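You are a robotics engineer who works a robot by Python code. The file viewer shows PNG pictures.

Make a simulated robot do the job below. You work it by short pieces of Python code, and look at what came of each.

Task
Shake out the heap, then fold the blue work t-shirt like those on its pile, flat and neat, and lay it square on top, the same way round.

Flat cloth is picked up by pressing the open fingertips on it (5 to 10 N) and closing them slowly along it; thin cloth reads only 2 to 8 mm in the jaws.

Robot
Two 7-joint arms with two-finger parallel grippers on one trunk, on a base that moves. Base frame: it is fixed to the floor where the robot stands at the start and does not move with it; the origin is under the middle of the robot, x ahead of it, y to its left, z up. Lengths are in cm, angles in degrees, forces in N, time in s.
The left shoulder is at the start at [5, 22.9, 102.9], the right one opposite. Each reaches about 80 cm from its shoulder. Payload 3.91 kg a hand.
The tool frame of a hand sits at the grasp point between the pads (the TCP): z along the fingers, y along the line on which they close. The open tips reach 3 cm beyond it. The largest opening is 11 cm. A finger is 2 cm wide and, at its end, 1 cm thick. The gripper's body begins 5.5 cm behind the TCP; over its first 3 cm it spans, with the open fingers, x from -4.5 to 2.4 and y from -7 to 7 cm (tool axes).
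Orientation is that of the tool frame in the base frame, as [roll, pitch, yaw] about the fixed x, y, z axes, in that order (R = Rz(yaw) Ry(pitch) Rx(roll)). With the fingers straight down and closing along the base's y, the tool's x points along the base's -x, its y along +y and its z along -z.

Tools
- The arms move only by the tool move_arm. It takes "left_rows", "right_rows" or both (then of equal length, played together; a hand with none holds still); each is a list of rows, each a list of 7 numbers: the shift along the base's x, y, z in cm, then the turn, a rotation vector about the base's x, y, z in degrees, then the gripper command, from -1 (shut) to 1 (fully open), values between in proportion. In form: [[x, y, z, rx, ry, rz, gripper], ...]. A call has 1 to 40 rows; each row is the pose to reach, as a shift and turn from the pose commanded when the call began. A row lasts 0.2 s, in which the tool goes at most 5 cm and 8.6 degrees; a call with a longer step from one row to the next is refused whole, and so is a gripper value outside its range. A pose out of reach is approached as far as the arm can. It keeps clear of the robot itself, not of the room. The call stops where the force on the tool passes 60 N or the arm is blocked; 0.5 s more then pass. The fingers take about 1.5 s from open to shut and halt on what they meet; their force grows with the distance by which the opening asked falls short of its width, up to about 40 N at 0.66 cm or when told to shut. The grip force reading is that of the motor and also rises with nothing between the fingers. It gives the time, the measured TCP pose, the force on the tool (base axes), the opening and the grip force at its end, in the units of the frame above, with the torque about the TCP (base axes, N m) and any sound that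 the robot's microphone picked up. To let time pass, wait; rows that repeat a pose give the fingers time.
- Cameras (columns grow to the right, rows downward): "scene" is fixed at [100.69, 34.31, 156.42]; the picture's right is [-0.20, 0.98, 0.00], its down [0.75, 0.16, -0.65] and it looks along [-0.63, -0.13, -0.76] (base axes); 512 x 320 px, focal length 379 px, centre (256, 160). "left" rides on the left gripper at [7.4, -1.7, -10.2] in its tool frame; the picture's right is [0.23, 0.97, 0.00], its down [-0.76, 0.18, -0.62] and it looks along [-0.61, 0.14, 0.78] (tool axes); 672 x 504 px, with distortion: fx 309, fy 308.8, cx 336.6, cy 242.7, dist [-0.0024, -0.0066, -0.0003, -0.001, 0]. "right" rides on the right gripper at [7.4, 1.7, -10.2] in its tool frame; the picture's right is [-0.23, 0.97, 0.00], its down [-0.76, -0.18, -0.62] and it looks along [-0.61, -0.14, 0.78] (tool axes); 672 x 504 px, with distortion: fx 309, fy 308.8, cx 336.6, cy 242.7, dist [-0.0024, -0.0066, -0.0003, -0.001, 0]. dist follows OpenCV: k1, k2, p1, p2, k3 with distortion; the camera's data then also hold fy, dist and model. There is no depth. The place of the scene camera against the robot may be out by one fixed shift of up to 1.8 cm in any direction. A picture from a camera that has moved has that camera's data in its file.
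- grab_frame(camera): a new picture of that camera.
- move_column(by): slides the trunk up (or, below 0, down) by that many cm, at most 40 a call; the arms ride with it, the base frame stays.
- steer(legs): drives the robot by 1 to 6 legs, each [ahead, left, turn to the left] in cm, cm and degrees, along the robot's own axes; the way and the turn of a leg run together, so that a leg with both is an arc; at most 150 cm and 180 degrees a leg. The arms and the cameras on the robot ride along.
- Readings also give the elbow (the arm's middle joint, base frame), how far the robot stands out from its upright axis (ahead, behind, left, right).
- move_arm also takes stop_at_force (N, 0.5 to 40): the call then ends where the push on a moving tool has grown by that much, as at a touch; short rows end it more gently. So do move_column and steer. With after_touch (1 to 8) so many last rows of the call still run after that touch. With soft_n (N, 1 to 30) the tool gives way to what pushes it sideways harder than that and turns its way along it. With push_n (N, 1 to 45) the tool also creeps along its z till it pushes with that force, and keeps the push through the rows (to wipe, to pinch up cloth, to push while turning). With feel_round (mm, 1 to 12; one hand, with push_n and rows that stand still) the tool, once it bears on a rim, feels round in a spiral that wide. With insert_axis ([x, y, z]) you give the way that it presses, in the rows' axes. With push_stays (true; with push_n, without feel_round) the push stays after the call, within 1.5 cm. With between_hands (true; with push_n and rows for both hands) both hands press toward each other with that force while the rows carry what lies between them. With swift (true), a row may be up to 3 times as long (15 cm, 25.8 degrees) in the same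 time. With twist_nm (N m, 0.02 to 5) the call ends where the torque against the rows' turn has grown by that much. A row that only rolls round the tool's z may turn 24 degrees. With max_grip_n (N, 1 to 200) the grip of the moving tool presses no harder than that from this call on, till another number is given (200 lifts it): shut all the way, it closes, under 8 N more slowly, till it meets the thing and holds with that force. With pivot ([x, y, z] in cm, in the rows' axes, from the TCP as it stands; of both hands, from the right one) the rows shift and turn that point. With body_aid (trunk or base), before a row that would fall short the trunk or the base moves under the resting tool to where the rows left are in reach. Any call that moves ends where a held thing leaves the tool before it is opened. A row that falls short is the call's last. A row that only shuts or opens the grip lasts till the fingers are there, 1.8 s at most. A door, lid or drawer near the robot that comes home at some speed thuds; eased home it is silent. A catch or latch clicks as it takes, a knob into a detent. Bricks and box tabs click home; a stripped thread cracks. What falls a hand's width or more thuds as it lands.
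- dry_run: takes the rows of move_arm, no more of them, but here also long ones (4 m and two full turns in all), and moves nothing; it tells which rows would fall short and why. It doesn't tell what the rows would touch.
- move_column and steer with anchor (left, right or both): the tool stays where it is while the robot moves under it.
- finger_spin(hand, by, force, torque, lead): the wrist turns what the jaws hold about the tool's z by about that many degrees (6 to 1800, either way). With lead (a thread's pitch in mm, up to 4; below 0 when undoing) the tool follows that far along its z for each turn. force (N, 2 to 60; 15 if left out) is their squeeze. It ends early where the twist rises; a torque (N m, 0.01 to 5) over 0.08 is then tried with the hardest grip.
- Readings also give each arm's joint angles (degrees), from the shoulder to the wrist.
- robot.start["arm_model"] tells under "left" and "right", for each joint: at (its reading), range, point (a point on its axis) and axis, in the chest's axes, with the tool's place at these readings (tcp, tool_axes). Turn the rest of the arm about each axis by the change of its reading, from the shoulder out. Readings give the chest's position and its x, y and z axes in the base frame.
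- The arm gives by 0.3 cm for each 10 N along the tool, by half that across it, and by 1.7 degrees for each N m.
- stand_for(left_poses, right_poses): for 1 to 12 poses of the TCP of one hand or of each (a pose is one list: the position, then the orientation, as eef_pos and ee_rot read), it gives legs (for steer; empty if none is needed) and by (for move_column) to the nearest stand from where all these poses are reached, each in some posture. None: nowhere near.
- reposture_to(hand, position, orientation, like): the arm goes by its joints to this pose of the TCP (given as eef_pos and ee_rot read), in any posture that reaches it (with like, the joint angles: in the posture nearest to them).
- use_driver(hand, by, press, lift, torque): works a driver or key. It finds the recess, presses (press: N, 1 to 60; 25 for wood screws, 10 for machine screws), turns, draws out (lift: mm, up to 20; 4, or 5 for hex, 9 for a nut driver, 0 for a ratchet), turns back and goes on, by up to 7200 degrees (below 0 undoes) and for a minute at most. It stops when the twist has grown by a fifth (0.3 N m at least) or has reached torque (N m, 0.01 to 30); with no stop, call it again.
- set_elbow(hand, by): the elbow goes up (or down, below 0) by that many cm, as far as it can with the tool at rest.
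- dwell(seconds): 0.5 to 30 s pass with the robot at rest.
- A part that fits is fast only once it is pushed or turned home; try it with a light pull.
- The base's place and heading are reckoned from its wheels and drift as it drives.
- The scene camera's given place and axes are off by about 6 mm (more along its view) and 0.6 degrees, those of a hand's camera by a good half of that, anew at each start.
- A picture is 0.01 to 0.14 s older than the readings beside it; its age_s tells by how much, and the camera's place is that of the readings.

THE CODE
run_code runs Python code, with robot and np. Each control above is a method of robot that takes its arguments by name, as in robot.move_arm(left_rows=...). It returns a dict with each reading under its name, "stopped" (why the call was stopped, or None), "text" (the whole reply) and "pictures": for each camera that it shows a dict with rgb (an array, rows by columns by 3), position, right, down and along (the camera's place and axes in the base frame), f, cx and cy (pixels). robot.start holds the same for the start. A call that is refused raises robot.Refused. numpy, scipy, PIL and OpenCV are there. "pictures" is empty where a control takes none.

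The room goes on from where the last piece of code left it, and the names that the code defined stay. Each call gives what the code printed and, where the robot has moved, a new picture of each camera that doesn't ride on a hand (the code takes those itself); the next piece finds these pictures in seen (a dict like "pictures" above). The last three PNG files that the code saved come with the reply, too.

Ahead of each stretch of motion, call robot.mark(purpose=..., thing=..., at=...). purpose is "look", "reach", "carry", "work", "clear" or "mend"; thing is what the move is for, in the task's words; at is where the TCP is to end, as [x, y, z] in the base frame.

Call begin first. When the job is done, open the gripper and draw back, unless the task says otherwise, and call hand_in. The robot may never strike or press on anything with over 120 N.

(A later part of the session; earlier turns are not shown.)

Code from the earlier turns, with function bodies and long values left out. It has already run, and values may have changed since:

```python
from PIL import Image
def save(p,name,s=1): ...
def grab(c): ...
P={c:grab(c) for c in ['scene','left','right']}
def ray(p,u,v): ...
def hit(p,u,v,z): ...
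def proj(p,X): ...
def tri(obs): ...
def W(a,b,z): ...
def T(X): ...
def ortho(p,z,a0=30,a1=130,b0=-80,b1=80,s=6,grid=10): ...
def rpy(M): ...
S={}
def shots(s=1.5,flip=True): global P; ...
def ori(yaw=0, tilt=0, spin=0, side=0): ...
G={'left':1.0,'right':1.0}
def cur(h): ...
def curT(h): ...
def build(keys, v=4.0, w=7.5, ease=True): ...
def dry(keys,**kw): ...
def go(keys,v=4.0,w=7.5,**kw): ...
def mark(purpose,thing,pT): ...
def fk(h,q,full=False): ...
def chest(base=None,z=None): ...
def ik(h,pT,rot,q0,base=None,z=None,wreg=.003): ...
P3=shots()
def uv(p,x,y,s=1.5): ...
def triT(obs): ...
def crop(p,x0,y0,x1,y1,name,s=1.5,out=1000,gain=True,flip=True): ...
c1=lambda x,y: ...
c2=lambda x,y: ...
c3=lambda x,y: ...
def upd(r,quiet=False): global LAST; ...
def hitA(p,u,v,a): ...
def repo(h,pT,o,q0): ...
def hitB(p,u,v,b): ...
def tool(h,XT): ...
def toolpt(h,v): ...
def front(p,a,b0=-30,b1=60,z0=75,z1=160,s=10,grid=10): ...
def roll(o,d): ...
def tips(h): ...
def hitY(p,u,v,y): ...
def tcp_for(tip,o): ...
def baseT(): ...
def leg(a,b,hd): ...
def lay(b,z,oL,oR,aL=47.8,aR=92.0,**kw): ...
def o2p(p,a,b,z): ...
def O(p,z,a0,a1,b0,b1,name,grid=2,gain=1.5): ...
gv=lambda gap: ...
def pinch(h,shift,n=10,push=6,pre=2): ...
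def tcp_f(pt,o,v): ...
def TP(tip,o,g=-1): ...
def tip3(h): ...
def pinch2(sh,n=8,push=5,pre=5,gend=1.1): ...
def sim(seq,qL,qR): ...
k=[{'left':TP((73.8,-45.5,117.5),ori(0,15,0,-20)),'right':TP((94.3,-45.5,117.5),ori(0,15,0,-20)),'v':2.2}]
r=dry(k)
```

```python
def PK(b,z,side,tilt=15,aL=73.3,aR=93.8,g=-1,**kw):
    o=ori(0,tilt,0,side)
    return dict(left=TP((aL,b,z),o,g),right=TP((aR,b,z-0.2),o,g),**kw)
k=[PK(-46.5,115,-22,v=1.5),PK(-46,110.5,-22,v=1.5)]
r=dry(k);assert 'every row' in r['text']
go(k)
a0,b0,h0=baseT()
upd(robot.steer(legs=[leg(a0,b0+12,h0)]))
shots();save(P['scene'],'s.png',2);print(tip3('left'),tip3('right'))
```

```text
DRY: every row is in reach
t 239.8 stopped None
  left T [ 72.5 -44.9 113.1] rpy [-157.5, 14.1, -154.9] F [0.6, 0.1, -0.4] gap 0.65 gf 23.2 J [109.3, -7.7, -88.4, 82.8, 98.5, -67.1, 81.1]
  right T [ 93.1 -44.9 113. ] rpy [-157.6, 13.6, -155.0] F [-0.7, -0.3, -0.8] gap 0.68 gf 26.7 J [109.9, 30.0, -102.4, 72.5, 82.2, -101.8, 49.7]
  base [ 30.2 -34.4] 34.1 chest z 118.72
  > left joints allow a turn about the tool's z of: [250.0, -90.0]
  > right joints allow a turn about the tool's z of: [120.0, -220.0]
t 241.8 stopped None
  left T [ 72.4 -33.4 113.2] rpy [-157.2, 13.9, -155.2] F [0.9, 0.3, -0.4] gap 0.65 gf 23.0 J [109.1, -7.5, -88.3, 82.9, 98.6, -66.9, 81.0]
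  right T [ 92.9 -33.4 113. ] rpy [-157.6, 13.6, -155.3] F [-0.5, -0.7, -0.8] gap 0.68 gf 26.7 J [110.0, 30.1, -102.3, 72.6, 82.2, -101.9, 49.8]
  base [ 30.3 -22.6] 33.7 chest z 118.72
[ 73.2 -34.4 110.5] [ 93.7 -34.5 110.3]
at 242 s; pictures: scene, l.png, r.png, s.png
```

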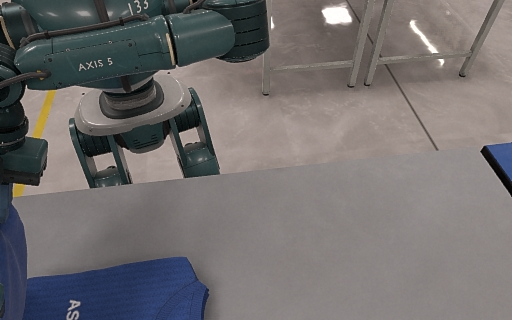

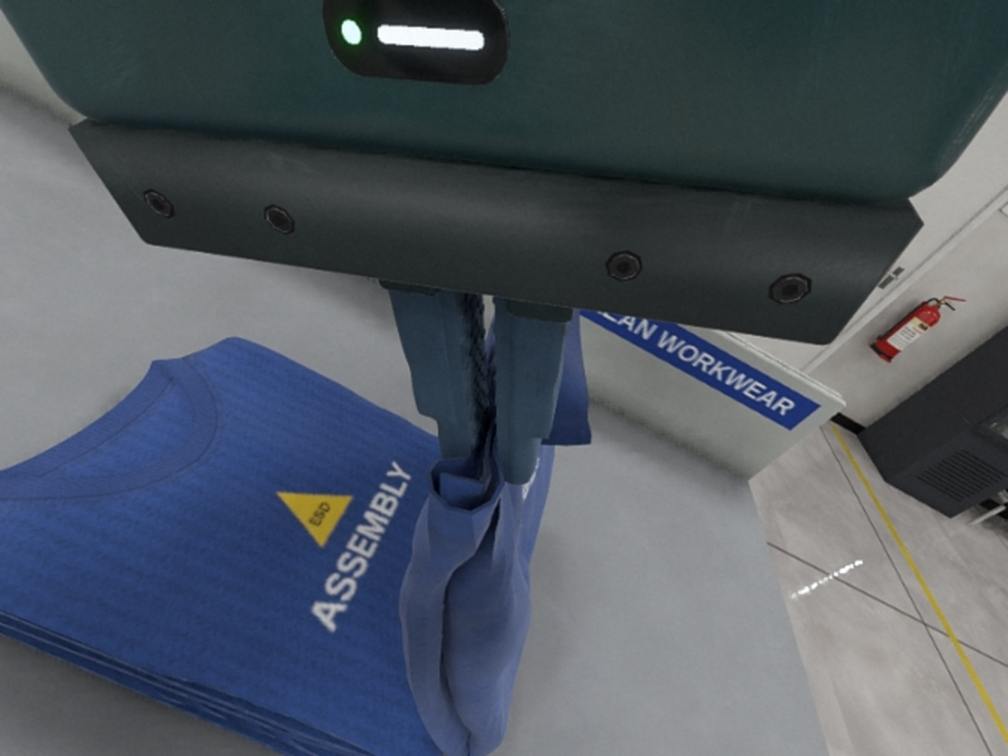

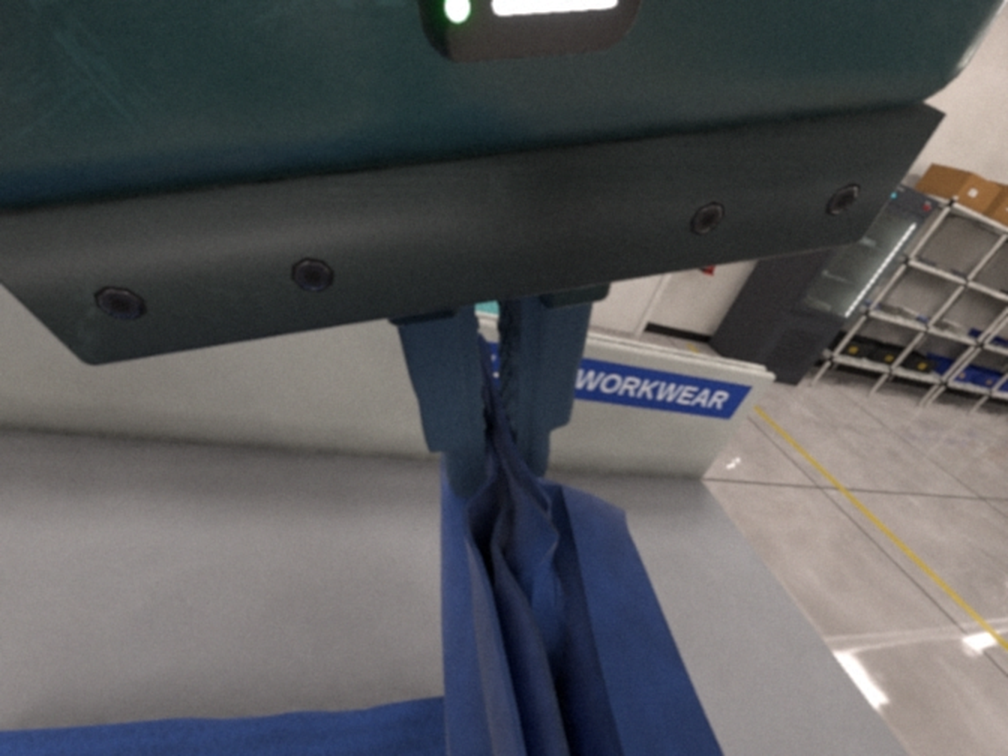

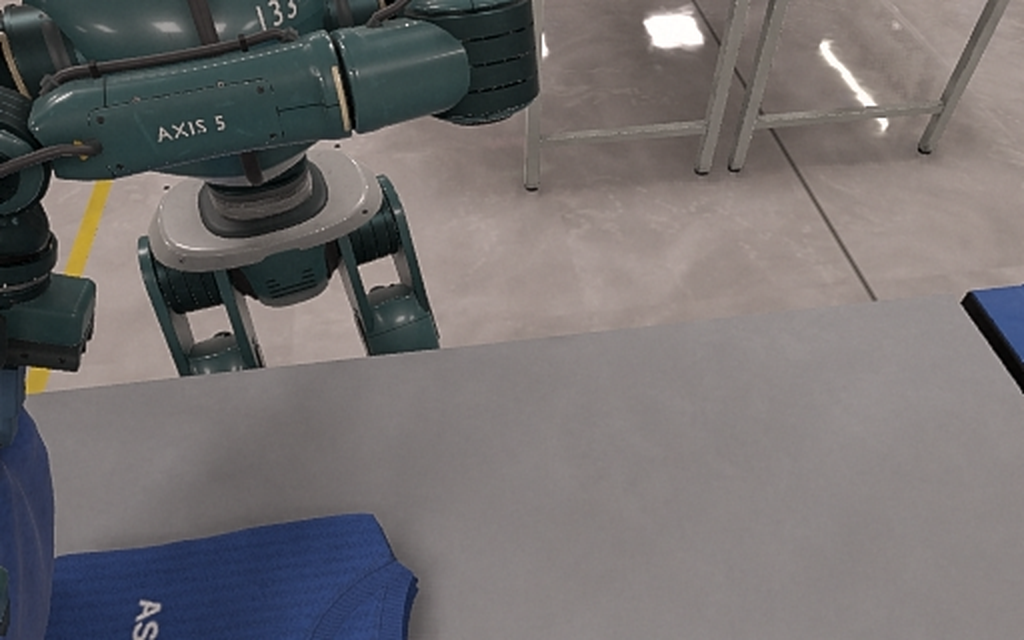

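```python
k=[PK(-28.5,106.5,-26,v=1.8),PK(-22.5,100,-30,v=1.8)]
r=dry(k);assert 'every row' in r['text']
go(k)
a0,b0,h0=baseT()
upd(robot.steer(legs=[leg(a0,b0+13,h0)],anchor='both'))
shots();save(P['scene'],'s.png',2);print(tip3('left'),tip3('right'))
O(P['left'],85.5,62,106,-52,-2,'o1.png',grid=2,gain=1.4)
```

```text
DRY: every row is in reach
t 244.7 stopped None
  left T [ 72.5 -21.  102.5] rpy [-148.9, 13.0, -152.9] F [0.7, -0.2, -0.3] gap 0.65 gf 22.8 J [95.1, 18.2, -96.3, 104.9, 86.5, -51.4, 78.5]
  right T [ 92.9 -21.1 102.3] rpy [-149.2, 12.9, -153.0] F [-0.4, -0.6, -0.6] gap 0.68 gf 27.0 J [96.3, 4.8, -105.6, 50.7, 76.0, -99.5, 54.0]
  base [ 30.3 -22.6] 33.7 chest z 118.8
  > left joints allow a turn about the tool's z of: [250.0, -90.0]
  > right joints allow a turn about the tool's z of: [120.0, -220.0]
t 247.9 stopped None
  left T [ 72.4 -20.9 102.4] rpy [-149.0, 13.0, -152.8] F [0.8, 0.0, -0.2] gap 0.65 gf 22.7 J [95.8, -5.0, -96.3, 89.4, 83.8, -51.8, 88.1]
  right T [ 92.9 -20.9 102.3] rpy [-149.3, 12.8, -153.0] F [-0.9, -0.7, -0.8] gap 0.68 gf 26.8 J [101.3, 28.1, -109.9, 74.9, 75.3, -96.1, 55.5]
  base [30.3 -9.7] 33.9 chest z 118.74
[ 73.2 -22.4  99.9] [ 93.6 -22.3  99.8]
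at 248 s; pictures: scene, r.png, s.png, o1.png
```

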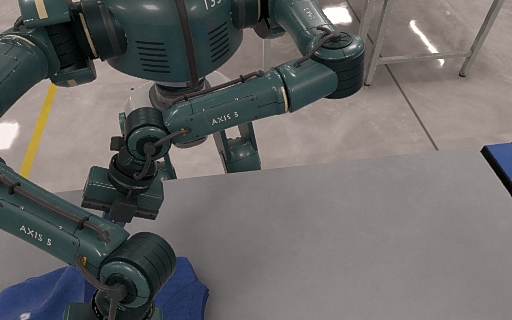

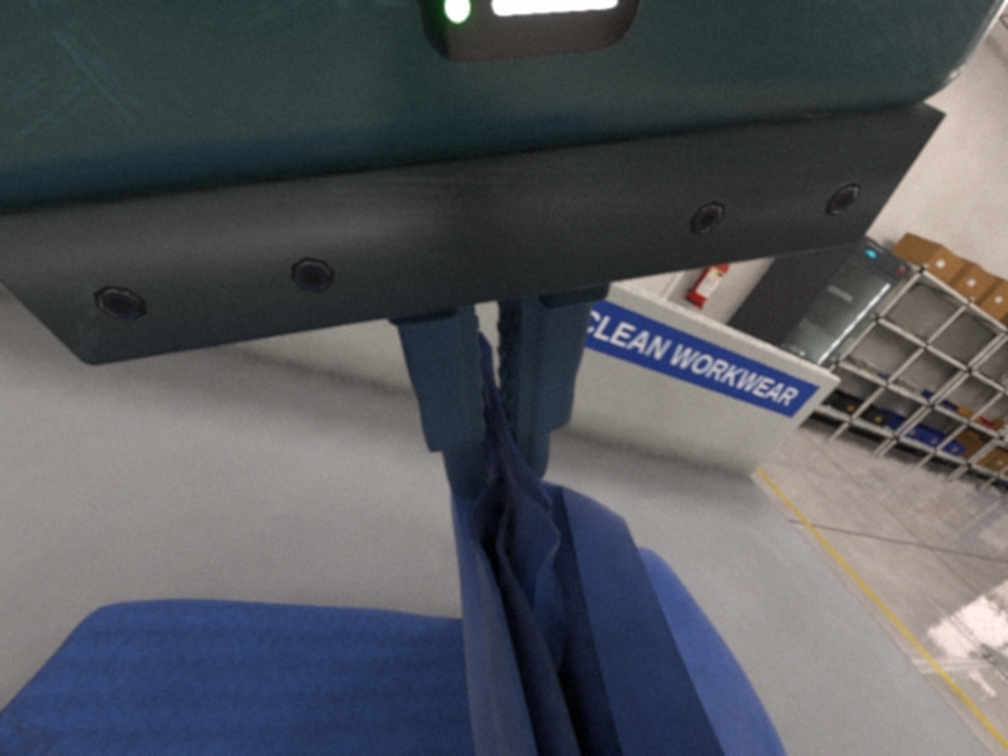

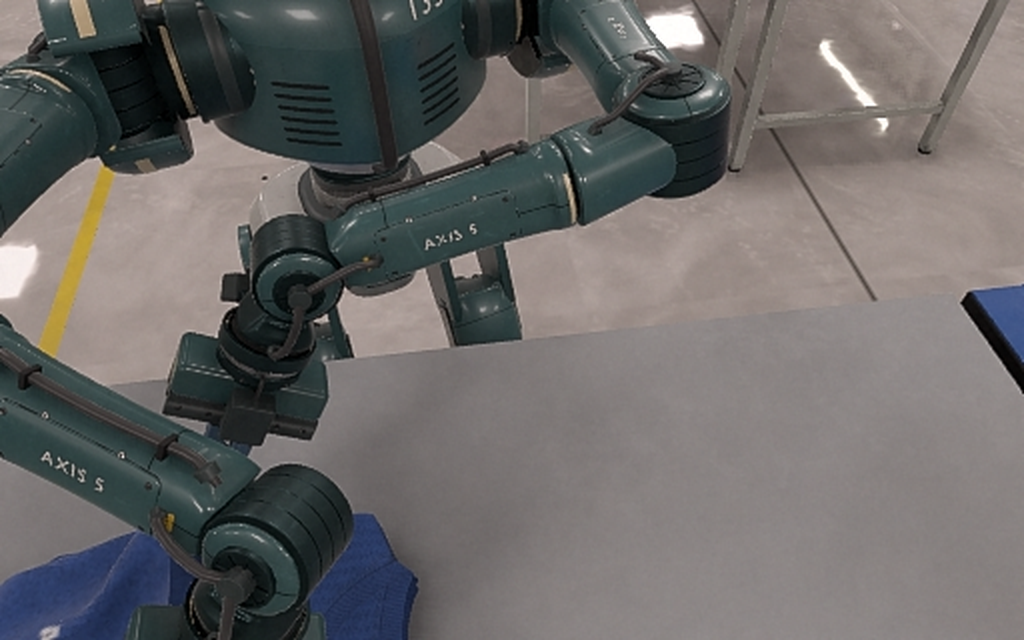

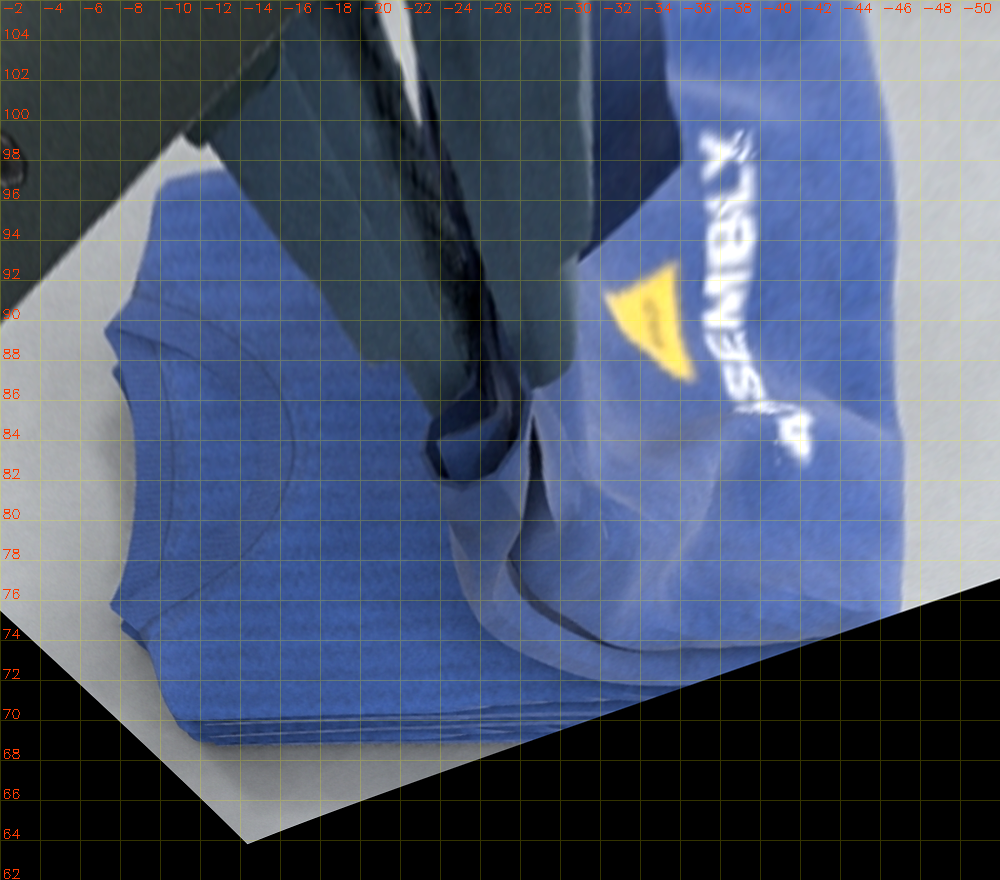

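```python
print('far corner',T(hit(*uv(P['right'],645,550),87.5)).round(1),'pile far edge',T(hit(*uv(P['right'],455,619),85.5)).round(1),T(hit(*uv(P['right'],110,604),85.5)).round(1))
k=[PK(-17.8,94,-38,aL=73.0,aR=93.6,v=1.5),PK(-14.6,89.2,-48,aL=72.9,aR=93.6,v=1.2)]
r=dry(k);assert 'every row' in r['text']
go(k)
shots();save(P['scene'],'s.png',2);print(tip3('left'),tip3('right'))
O(P['scene'],87.5,60,90,-52,-2,'o1.png',grid=2,gain=1.4)
```

```text
far corner [101.8 -43.2  87.5] pile far edge [ 96.8 -27.3  85.5] [ 96.8 -11.5  85.5]
DRY: every row is in reach
t 251.0 stopped None
  left T [ 72.1 -12.5  91.1] rpy [-131.1, 10.0, -149.4] F [1.2, -0.5, 0.3] gap 0.54 gf 40.0 J [77.3, 15.9, -103.7, 98.0, 73.7, -25.5, 78.5]
  right T [ 92.8 -12.5  91. ] rpy [-131.2, 10.2, -149.4] F [-1.4, -0.9, -0.3] gap 0.65 gf 25.6 J [82.9, -1.5, -117.2, 39.0, 67.2, -98.2, 52.1]
  base [30.3 -9.7] 33.9 chest z 118.77
  > left joints allow a turn about the tool's z of: [360.0, -130.0]
  > right joints allow a turn about the tool's z of: [120.0, -220.0]
[ 72.9 -14.6  89.2] [ 93.6 -14.6  89. ]
at 251 s; pictures: scene, r.png, s.png, o1.png
```

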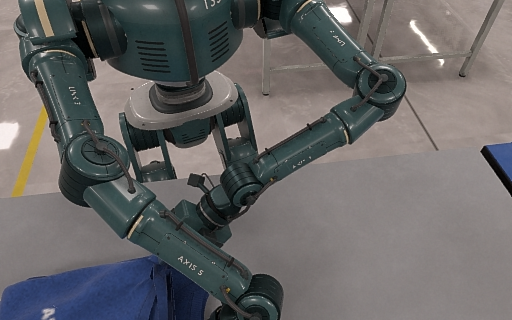

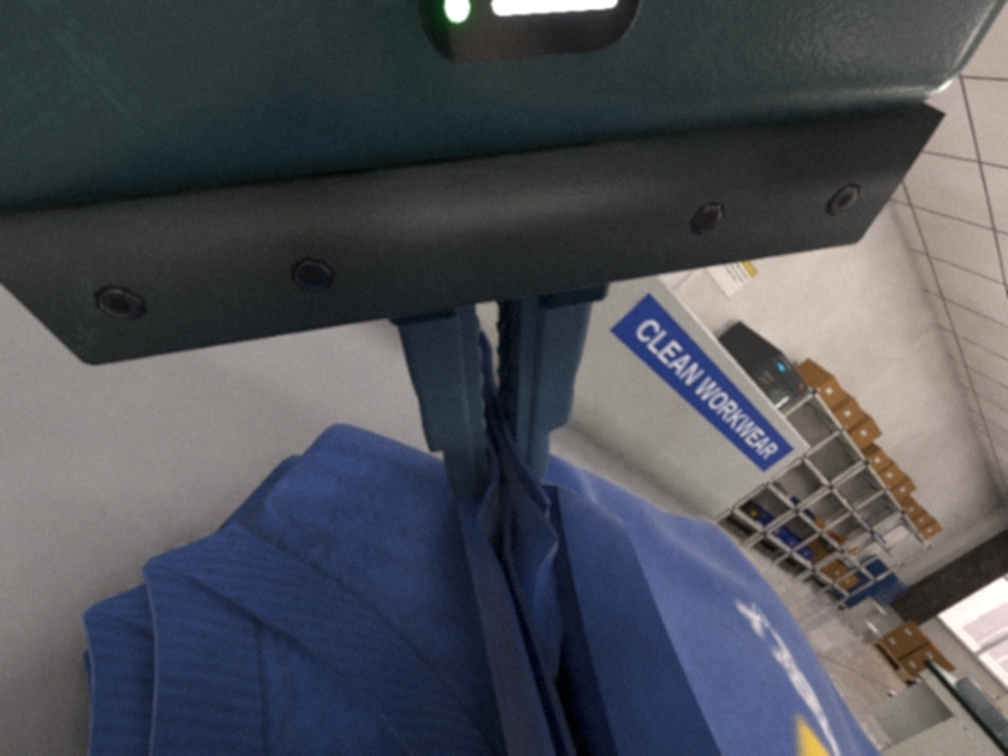

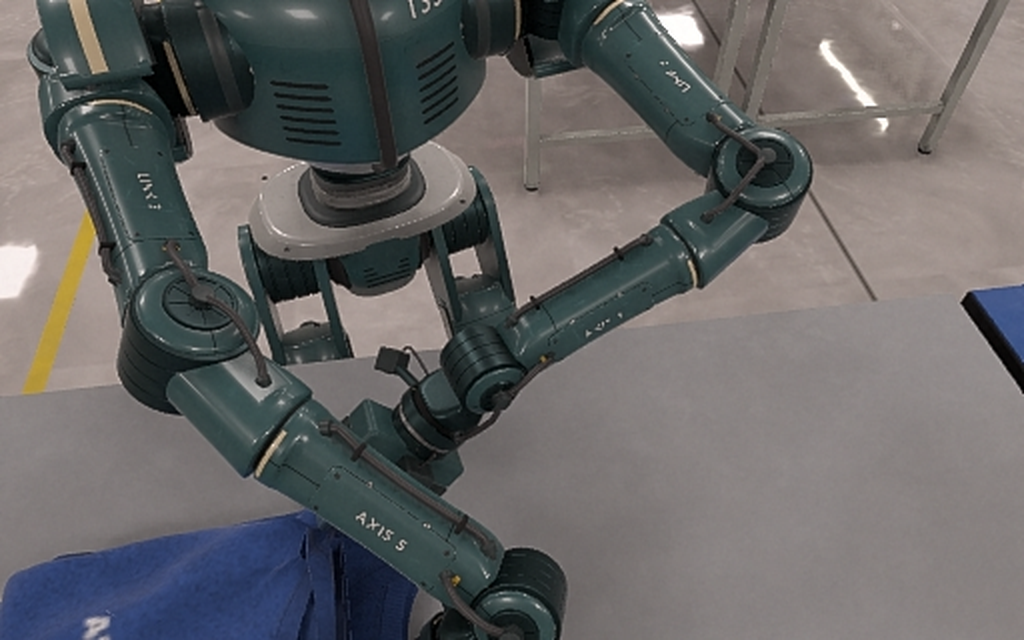

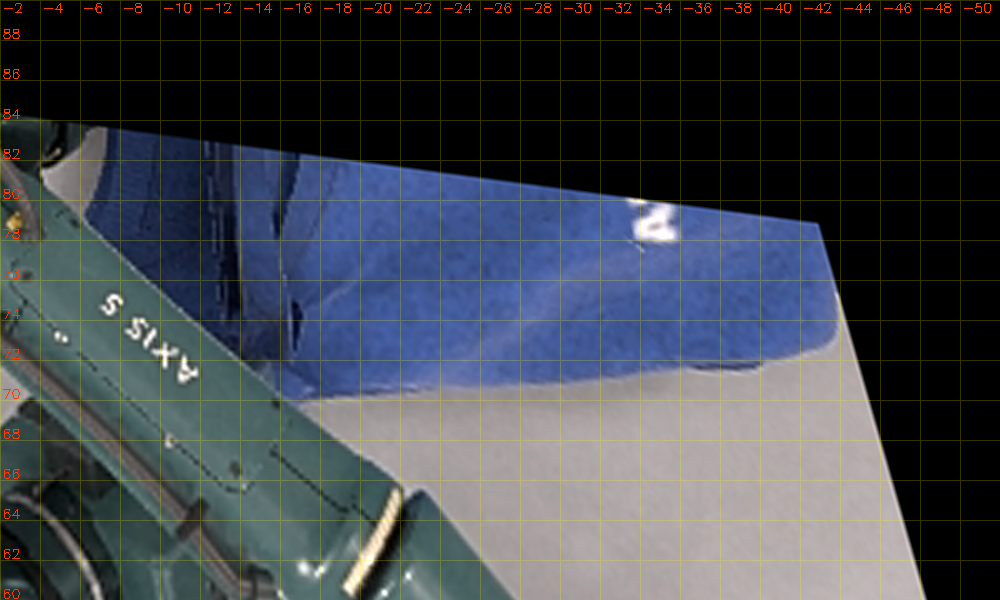

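```python
P24=P
O(P['left'],88,62,106,-52,-2,'o1.png',grid=2,gain=1.4)
im=Image.fromarray(P['left']['rgb']).resize((1008,756),Image.LANCZOS).rotate(180);im.save('l.png')
O(P['right'],88,76,110,-52,-2,'o2.png',grid=2,gain=1.4)
```

```text
at 251 s; pictures: o1.png, l.png, o2.png
```

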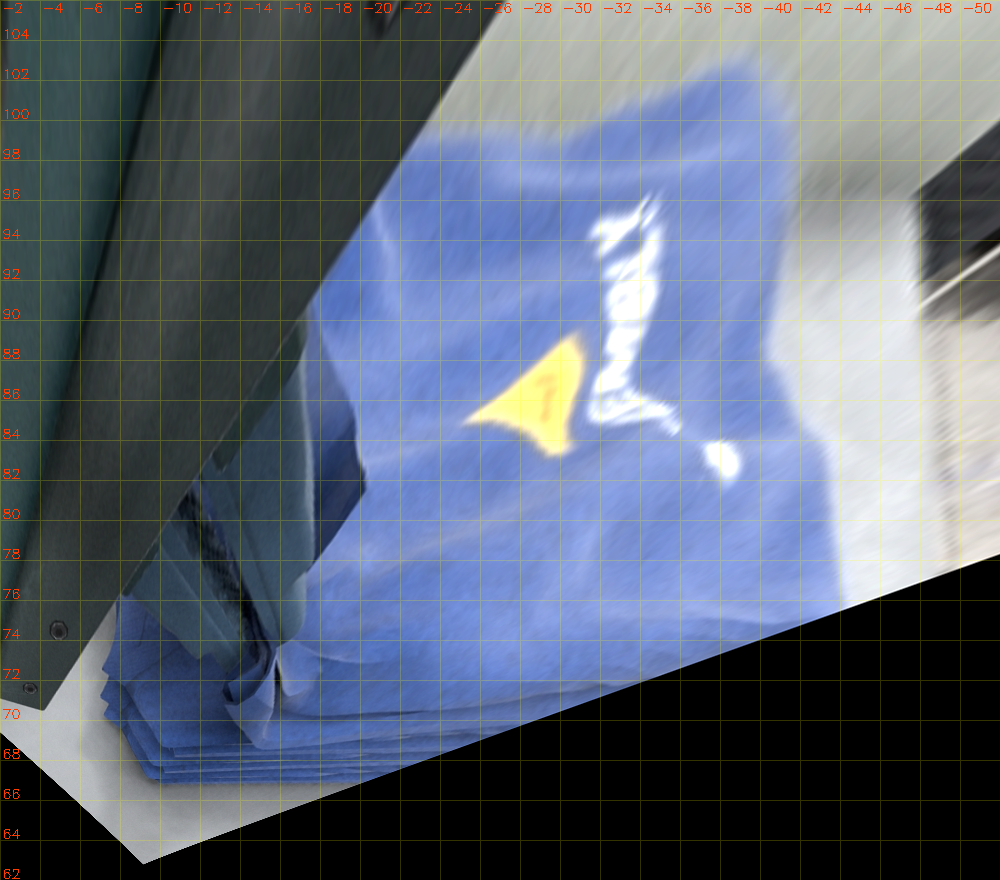

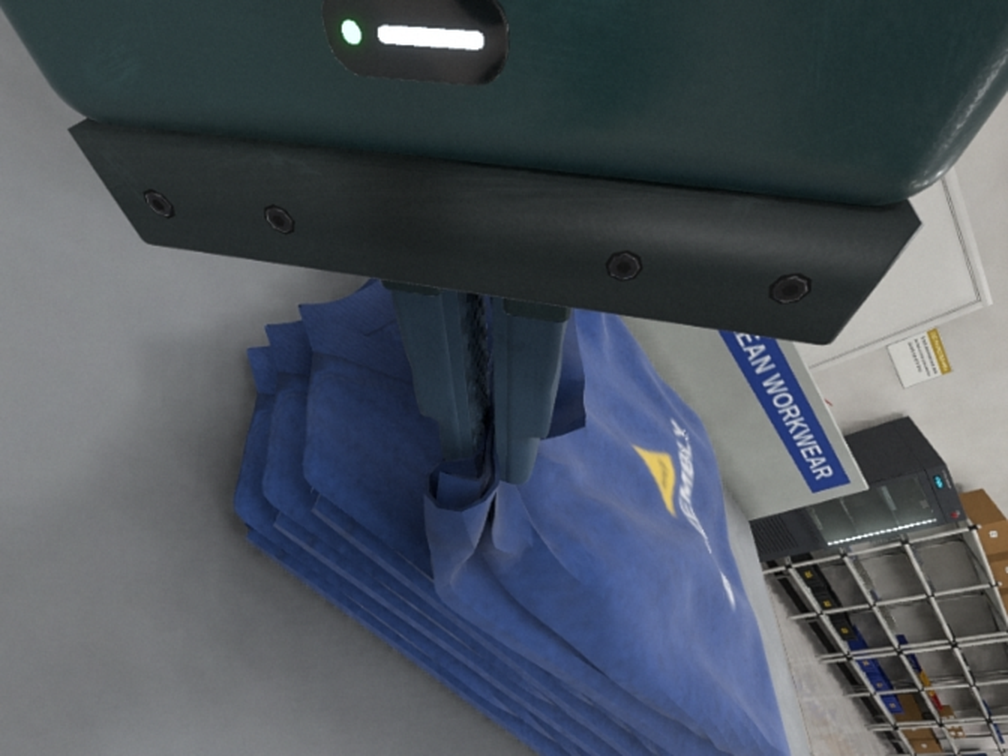

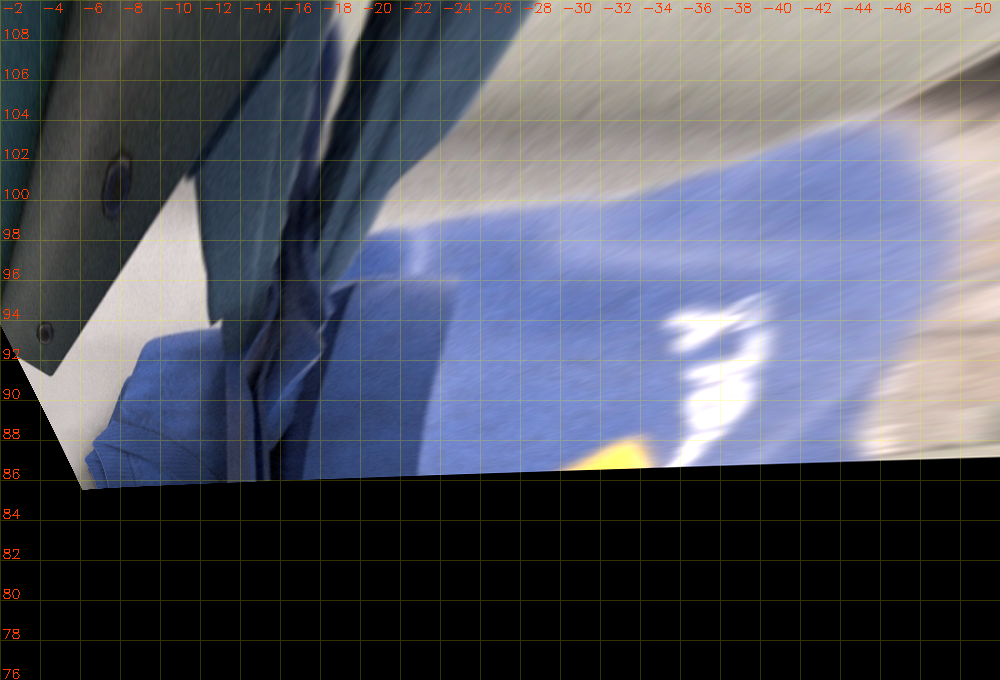

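```python
print('A',triT([uv(P['left'],729,592),(P['scene'],48.5,314)]),'pile A: a 76.7 b -31.4')
print('Y',triT([uv(P['left'],682,428),uv(P['right'],750,615)]),'pile Y: a 90.3')
print('tri far',triT([uv(P['left'],669,455),uv(P['right'],799,716)]),'pile: a 85.9 b -28.9')
crop(P['right'],420,380,900,756,'c2.png');crop(P['left'],400,280,800,700,'c1.png')
```

```text
A (array([ 79.8, -33.6,  89.5]), [0.02, 0.02]) pile A: a 76.7 b -31.4
Y (array([ 91.6, -30.5,  89.3]), [0.1, 0.1]) pile Y: a 90.3
tri far (array([ 87.3, -28.9,  88.9]), [0.23, 0.23]) pile: a 85.9 b -28.9
at 251 s; pictures: c2.png, c1.png
```

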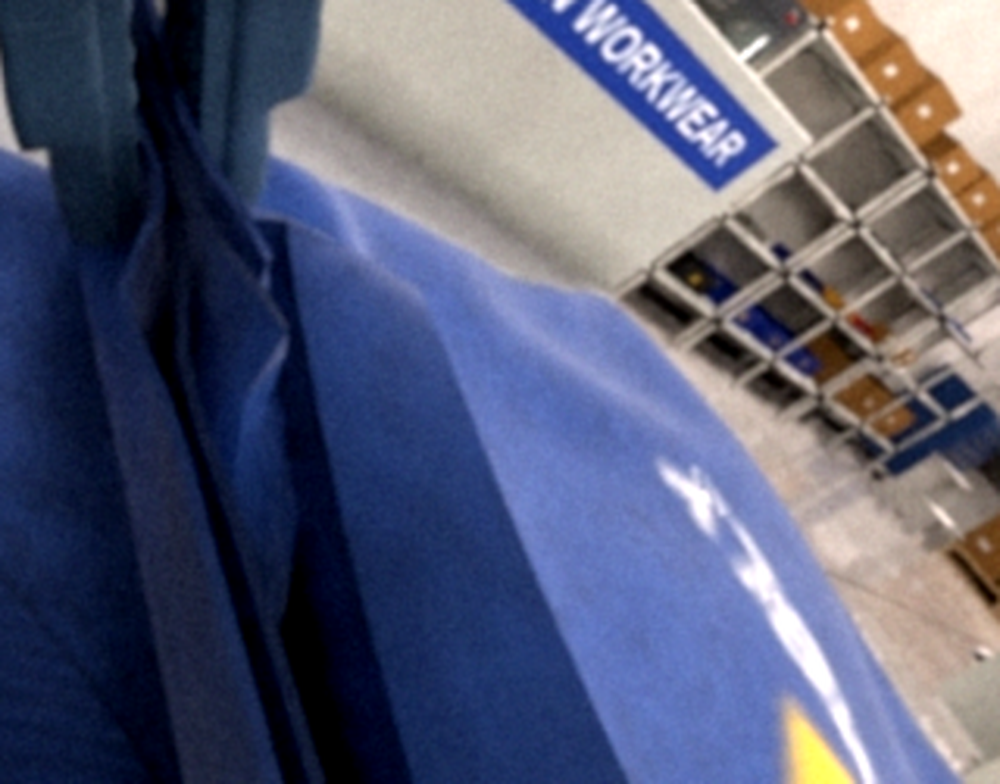

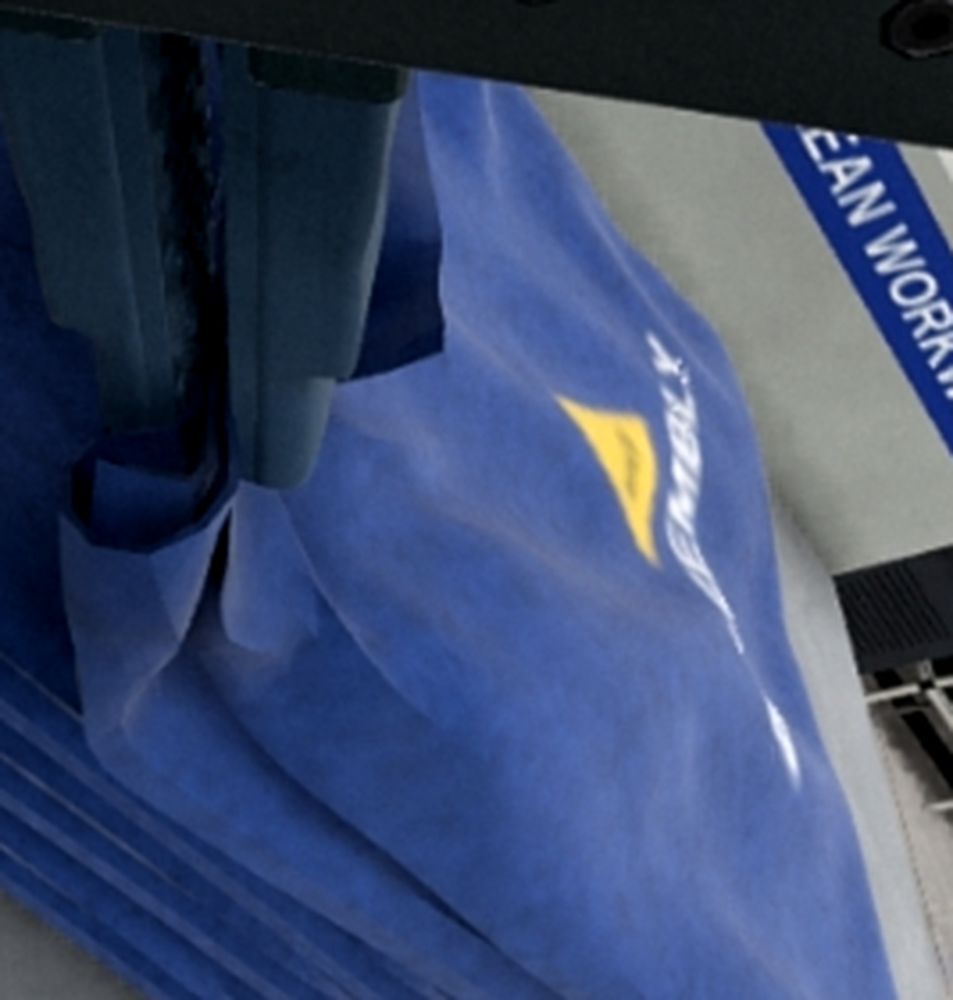

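```python
print('far corner',triT([uv(P['left'],690,412),uv(P['right'],712,522)]))
def PK2(bL,bR,z,side,tilt,aL,aR,g=-1,**kw):
    o=ori(0,tilt,0,side)
    return dict(left=TP((aL,bL,z),o,g),right=TP((aR,bR,z-0.2),o,g),**kw)
k=[PK2(-12.7,-14.0,88.6,-48,6,73.0,93.7,v=0.5,w=2)]
r=dry(k)
if 'every row' not in r['text']:
    upd(robot.move_column(by=-7,anchor='both'));r=dry(k)
assert 'every row' in r['text']
go(k)
shots();print(tip3('left'),tip3('right'))
O(P['scene'],87.5,60,90,-52,-2,'o1.png',grid=2,gain=1.4)
```

```text
far corner (array([ 98.2, -34.3,  89.3]), [0.58, 0.58])
DRY: right hand would fall short: row 5 (row 5: the arm is stretched; short by 0.4 cm and 3.0 degrees; the last pose is in reach with the trunk moved by -10.0 cm; with body_aid the robot looks for a place from which the rows are in reach)
t 252.6 stopped None
  left T [ 72.1 -12.5  91.2] rpy [-131.1, 10.0, -149.5] F [1.2, -0.3, 0.1] gap 0.54 gf 39.9 J [84.6, 17.3, -99.7, 102.9, 79.7, -30.6, 80.4]
  right T [ 92.8 -12.5  91. ] rpy [-131.2, 10.2, -149.5] F [-1.1, -0.7, -0.4] gap 0.65 gf 25.7 J [91.7, 2.1, -116.4, 47.8, 70.8, -103.5, 51.9]
  base [30.3 -9.7] 33.9 chest z 111.97
DRY: every row is in reach
t 254.1 stopped None
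  left T [ 72.6 -10.5  90.5] rpy [-131.6, 3.9, -155.8] F [1.3, -0.6, 0.3] gap 0.54 gf 39.4 J [80.6, 19.2, -94.8, 96.4, 102.4, -38.2, 54.9]
  right T [ 93.4 -11.8  90.3] rpy [-131.6, 3.8, -155.9] F [-0.8, -0.3, -0.4] gap 0.65 gf 26.4 J [84.0, -12.2, -116.5, 13.3, 71.9, -104.3, 34.9]
  base [30.3 -9.7] 33.9 chest z 112.02
  > left joints allow a turn about the tool's z of: [210.0, -70.0]
  > right joints allow a turn about the tool's z of: [140.0, -210.0]
[ 73.  -12.7  88.5] [ 93.7 -14.   88.3]
at 254 s; pictures: scene, l.png, r.png, o1.png
```

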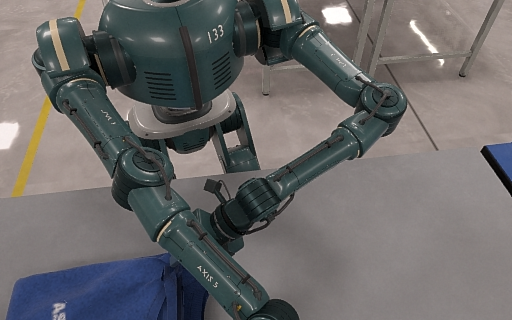

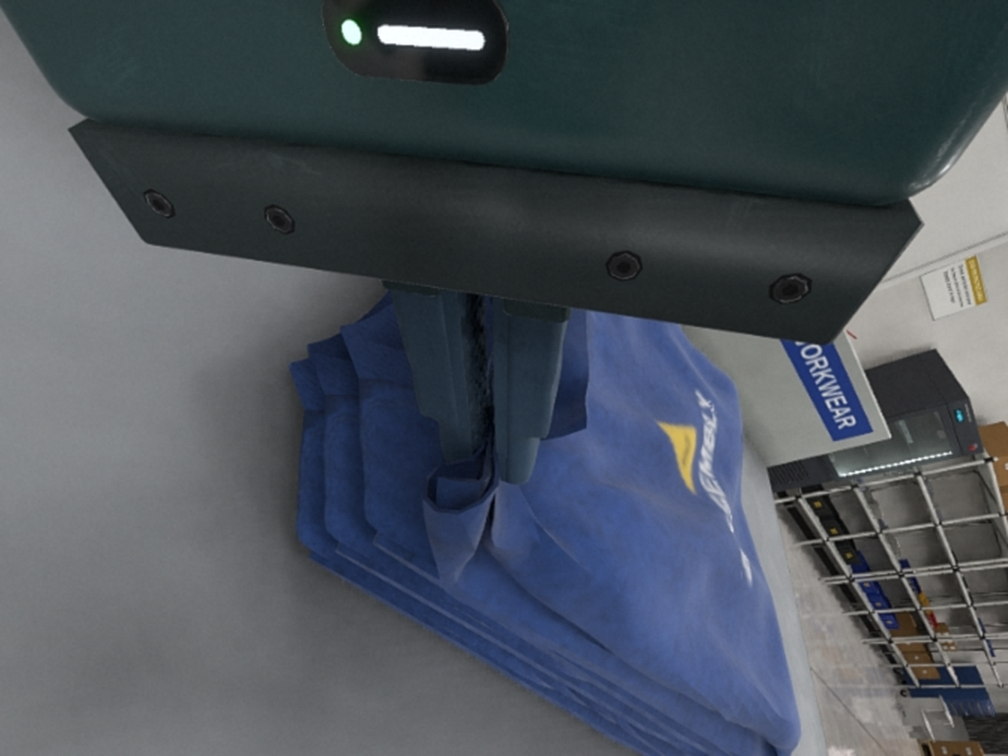

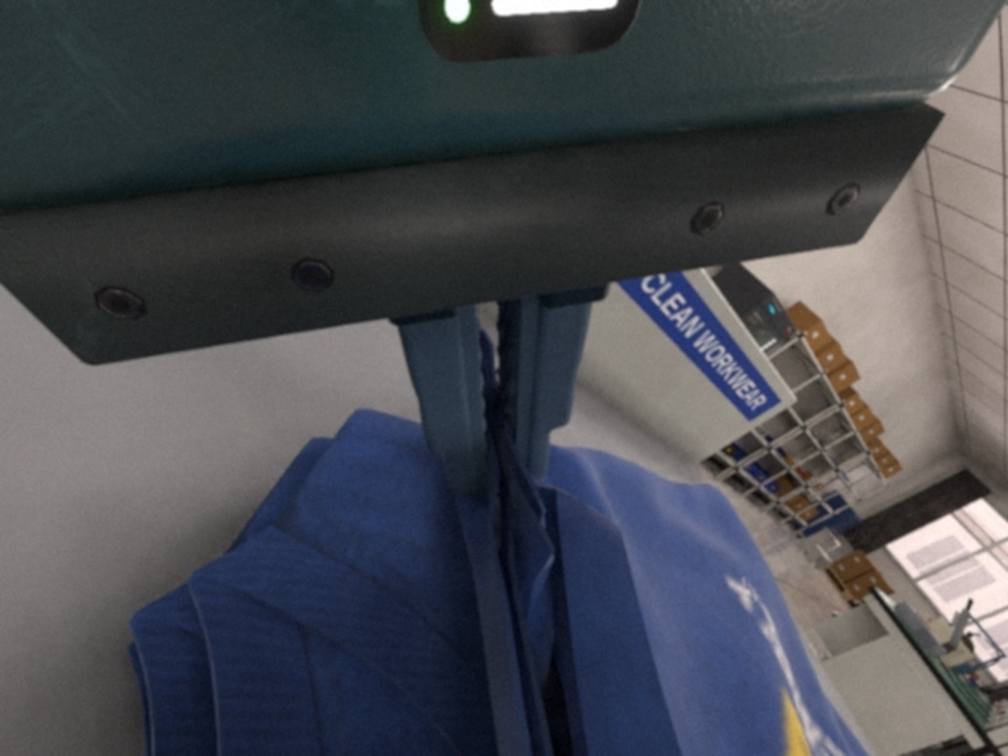

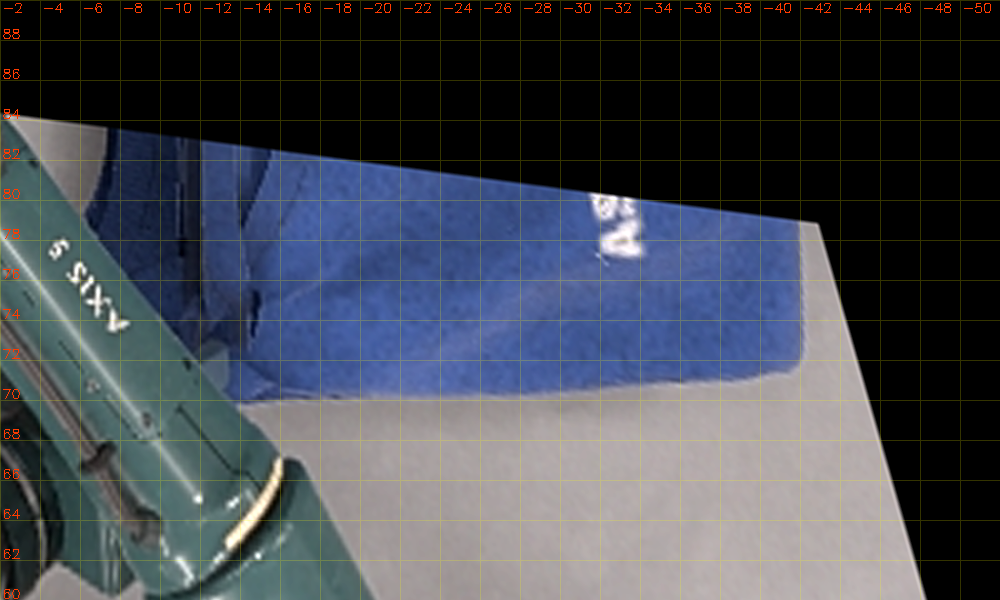

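```python
print(tip3('left'),tip3('right'),G)
P=shots()
```

```text
[ 73.  -12.7  88.5] [ 93.7 -14.   88.3] {'left': -1.0, 'right': -1.0}
at 254 s; pictures: l.png, r.png
```

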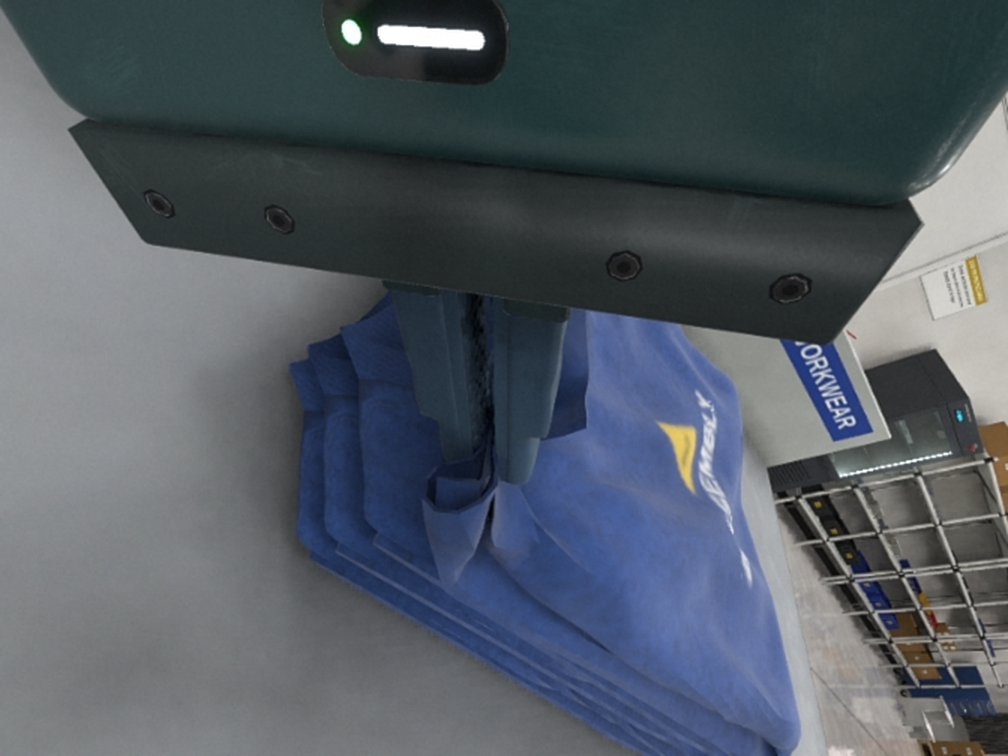

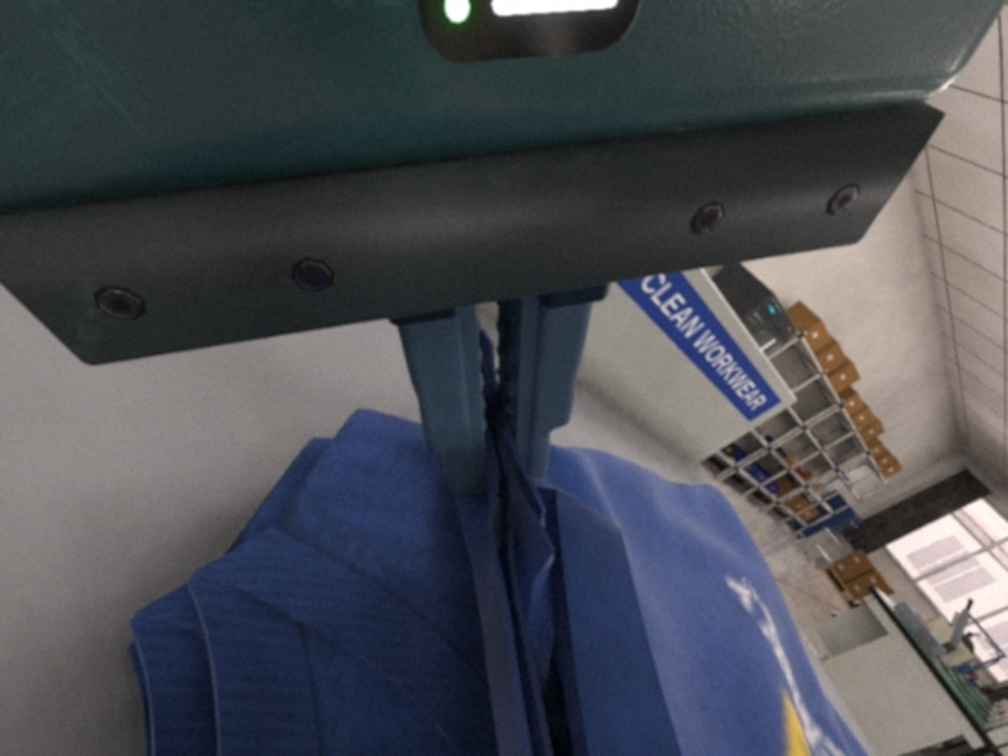

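```python
p=P['scene']
Image.fromarray(p['rgb']).resize((1280,800),Image.LANCZOS).save('s.png')
O(p,87.5,60,100,-50,0,'o.png')
print(S['text'] if 'text' in S else S.keys())
```

```text
dict_keys(['stopped', 'time_s', 'left_eef_pos', 'left_ee_rot', 'left_wrist_force', 'left_wrist_torque', 'left_finger_gap', 'left_grasp_force', 'left_joint angles', 'left_elbow', 'right_eef_pos', 'right_ee_rot', 'right_wrist_force', 'right_wrist_torque', 'right_finger_gap', 'right_grasp_force', 'right_joint angles', 'right_elbow', 'trunk travel left (down, up)', 'robot x, y, heading', 'stands out', 'chest position', 'chest axes', 'arm_model', "right joints allow a turn about the tool's z of", "left joints allow a turn about the tool's z of", 'left_mean force', 'right_mean force', 'left hand out of reach, approached as far as the arm can', 'cut short', 'stopped in row 8 (right hand)'])
at 254 s; pictures: s.png, o.png
```

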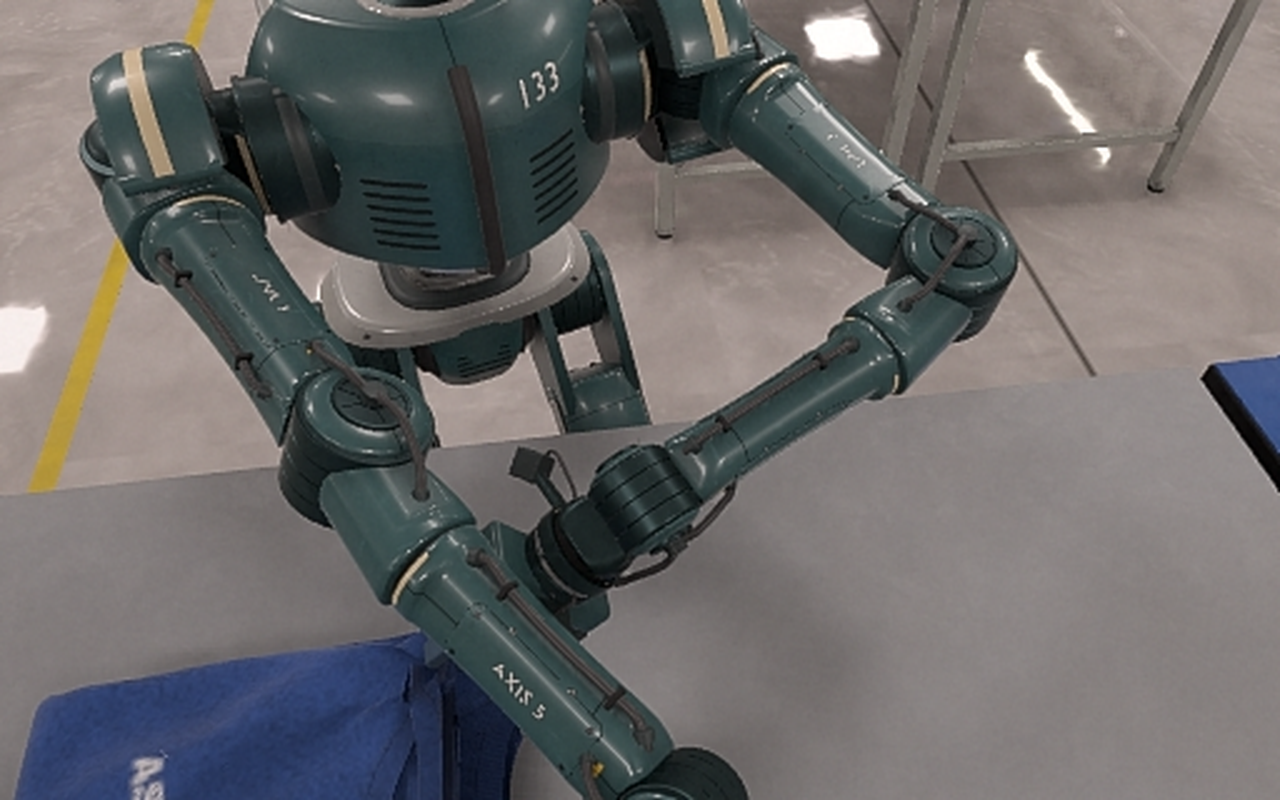

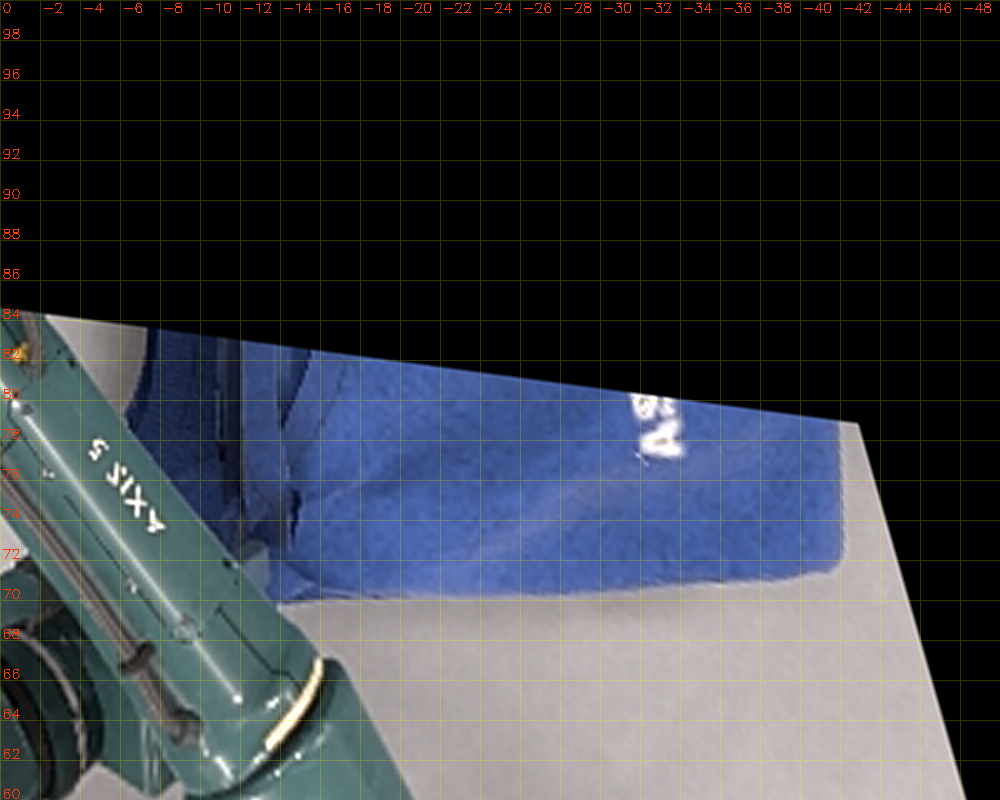

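```python
g=gv(3.0)
k=[dict(left=TP((73,-12.7,88.6),ori(0,6,0,-48),g),right=TP((93.7,-14.0,88.5),ori(0,6,0,-48),g),n=3),
   dict(left=TP((73,-8.5,88.5),ori(0,6,0,-46),g),right=TP((93.7,-9.5,88.4),ori(0,12,0,-42),g),v=1.5),
   dict(left=TP((73,-4,89.5),ori(0,6,0,-40),g),right=TP((93.5,-4.5,89.5),ori(0,20,0,-32),g),v=2),
   dict(left=TP((72,-2,97),ori(0,6,0,-30),g),right=TP((92,-3,97),ori(0,26,0,-25),g),v=3.5)]
r=dry(k)
```

```text
DRY: every row is in reach
at 254 s; pictures: scene
```

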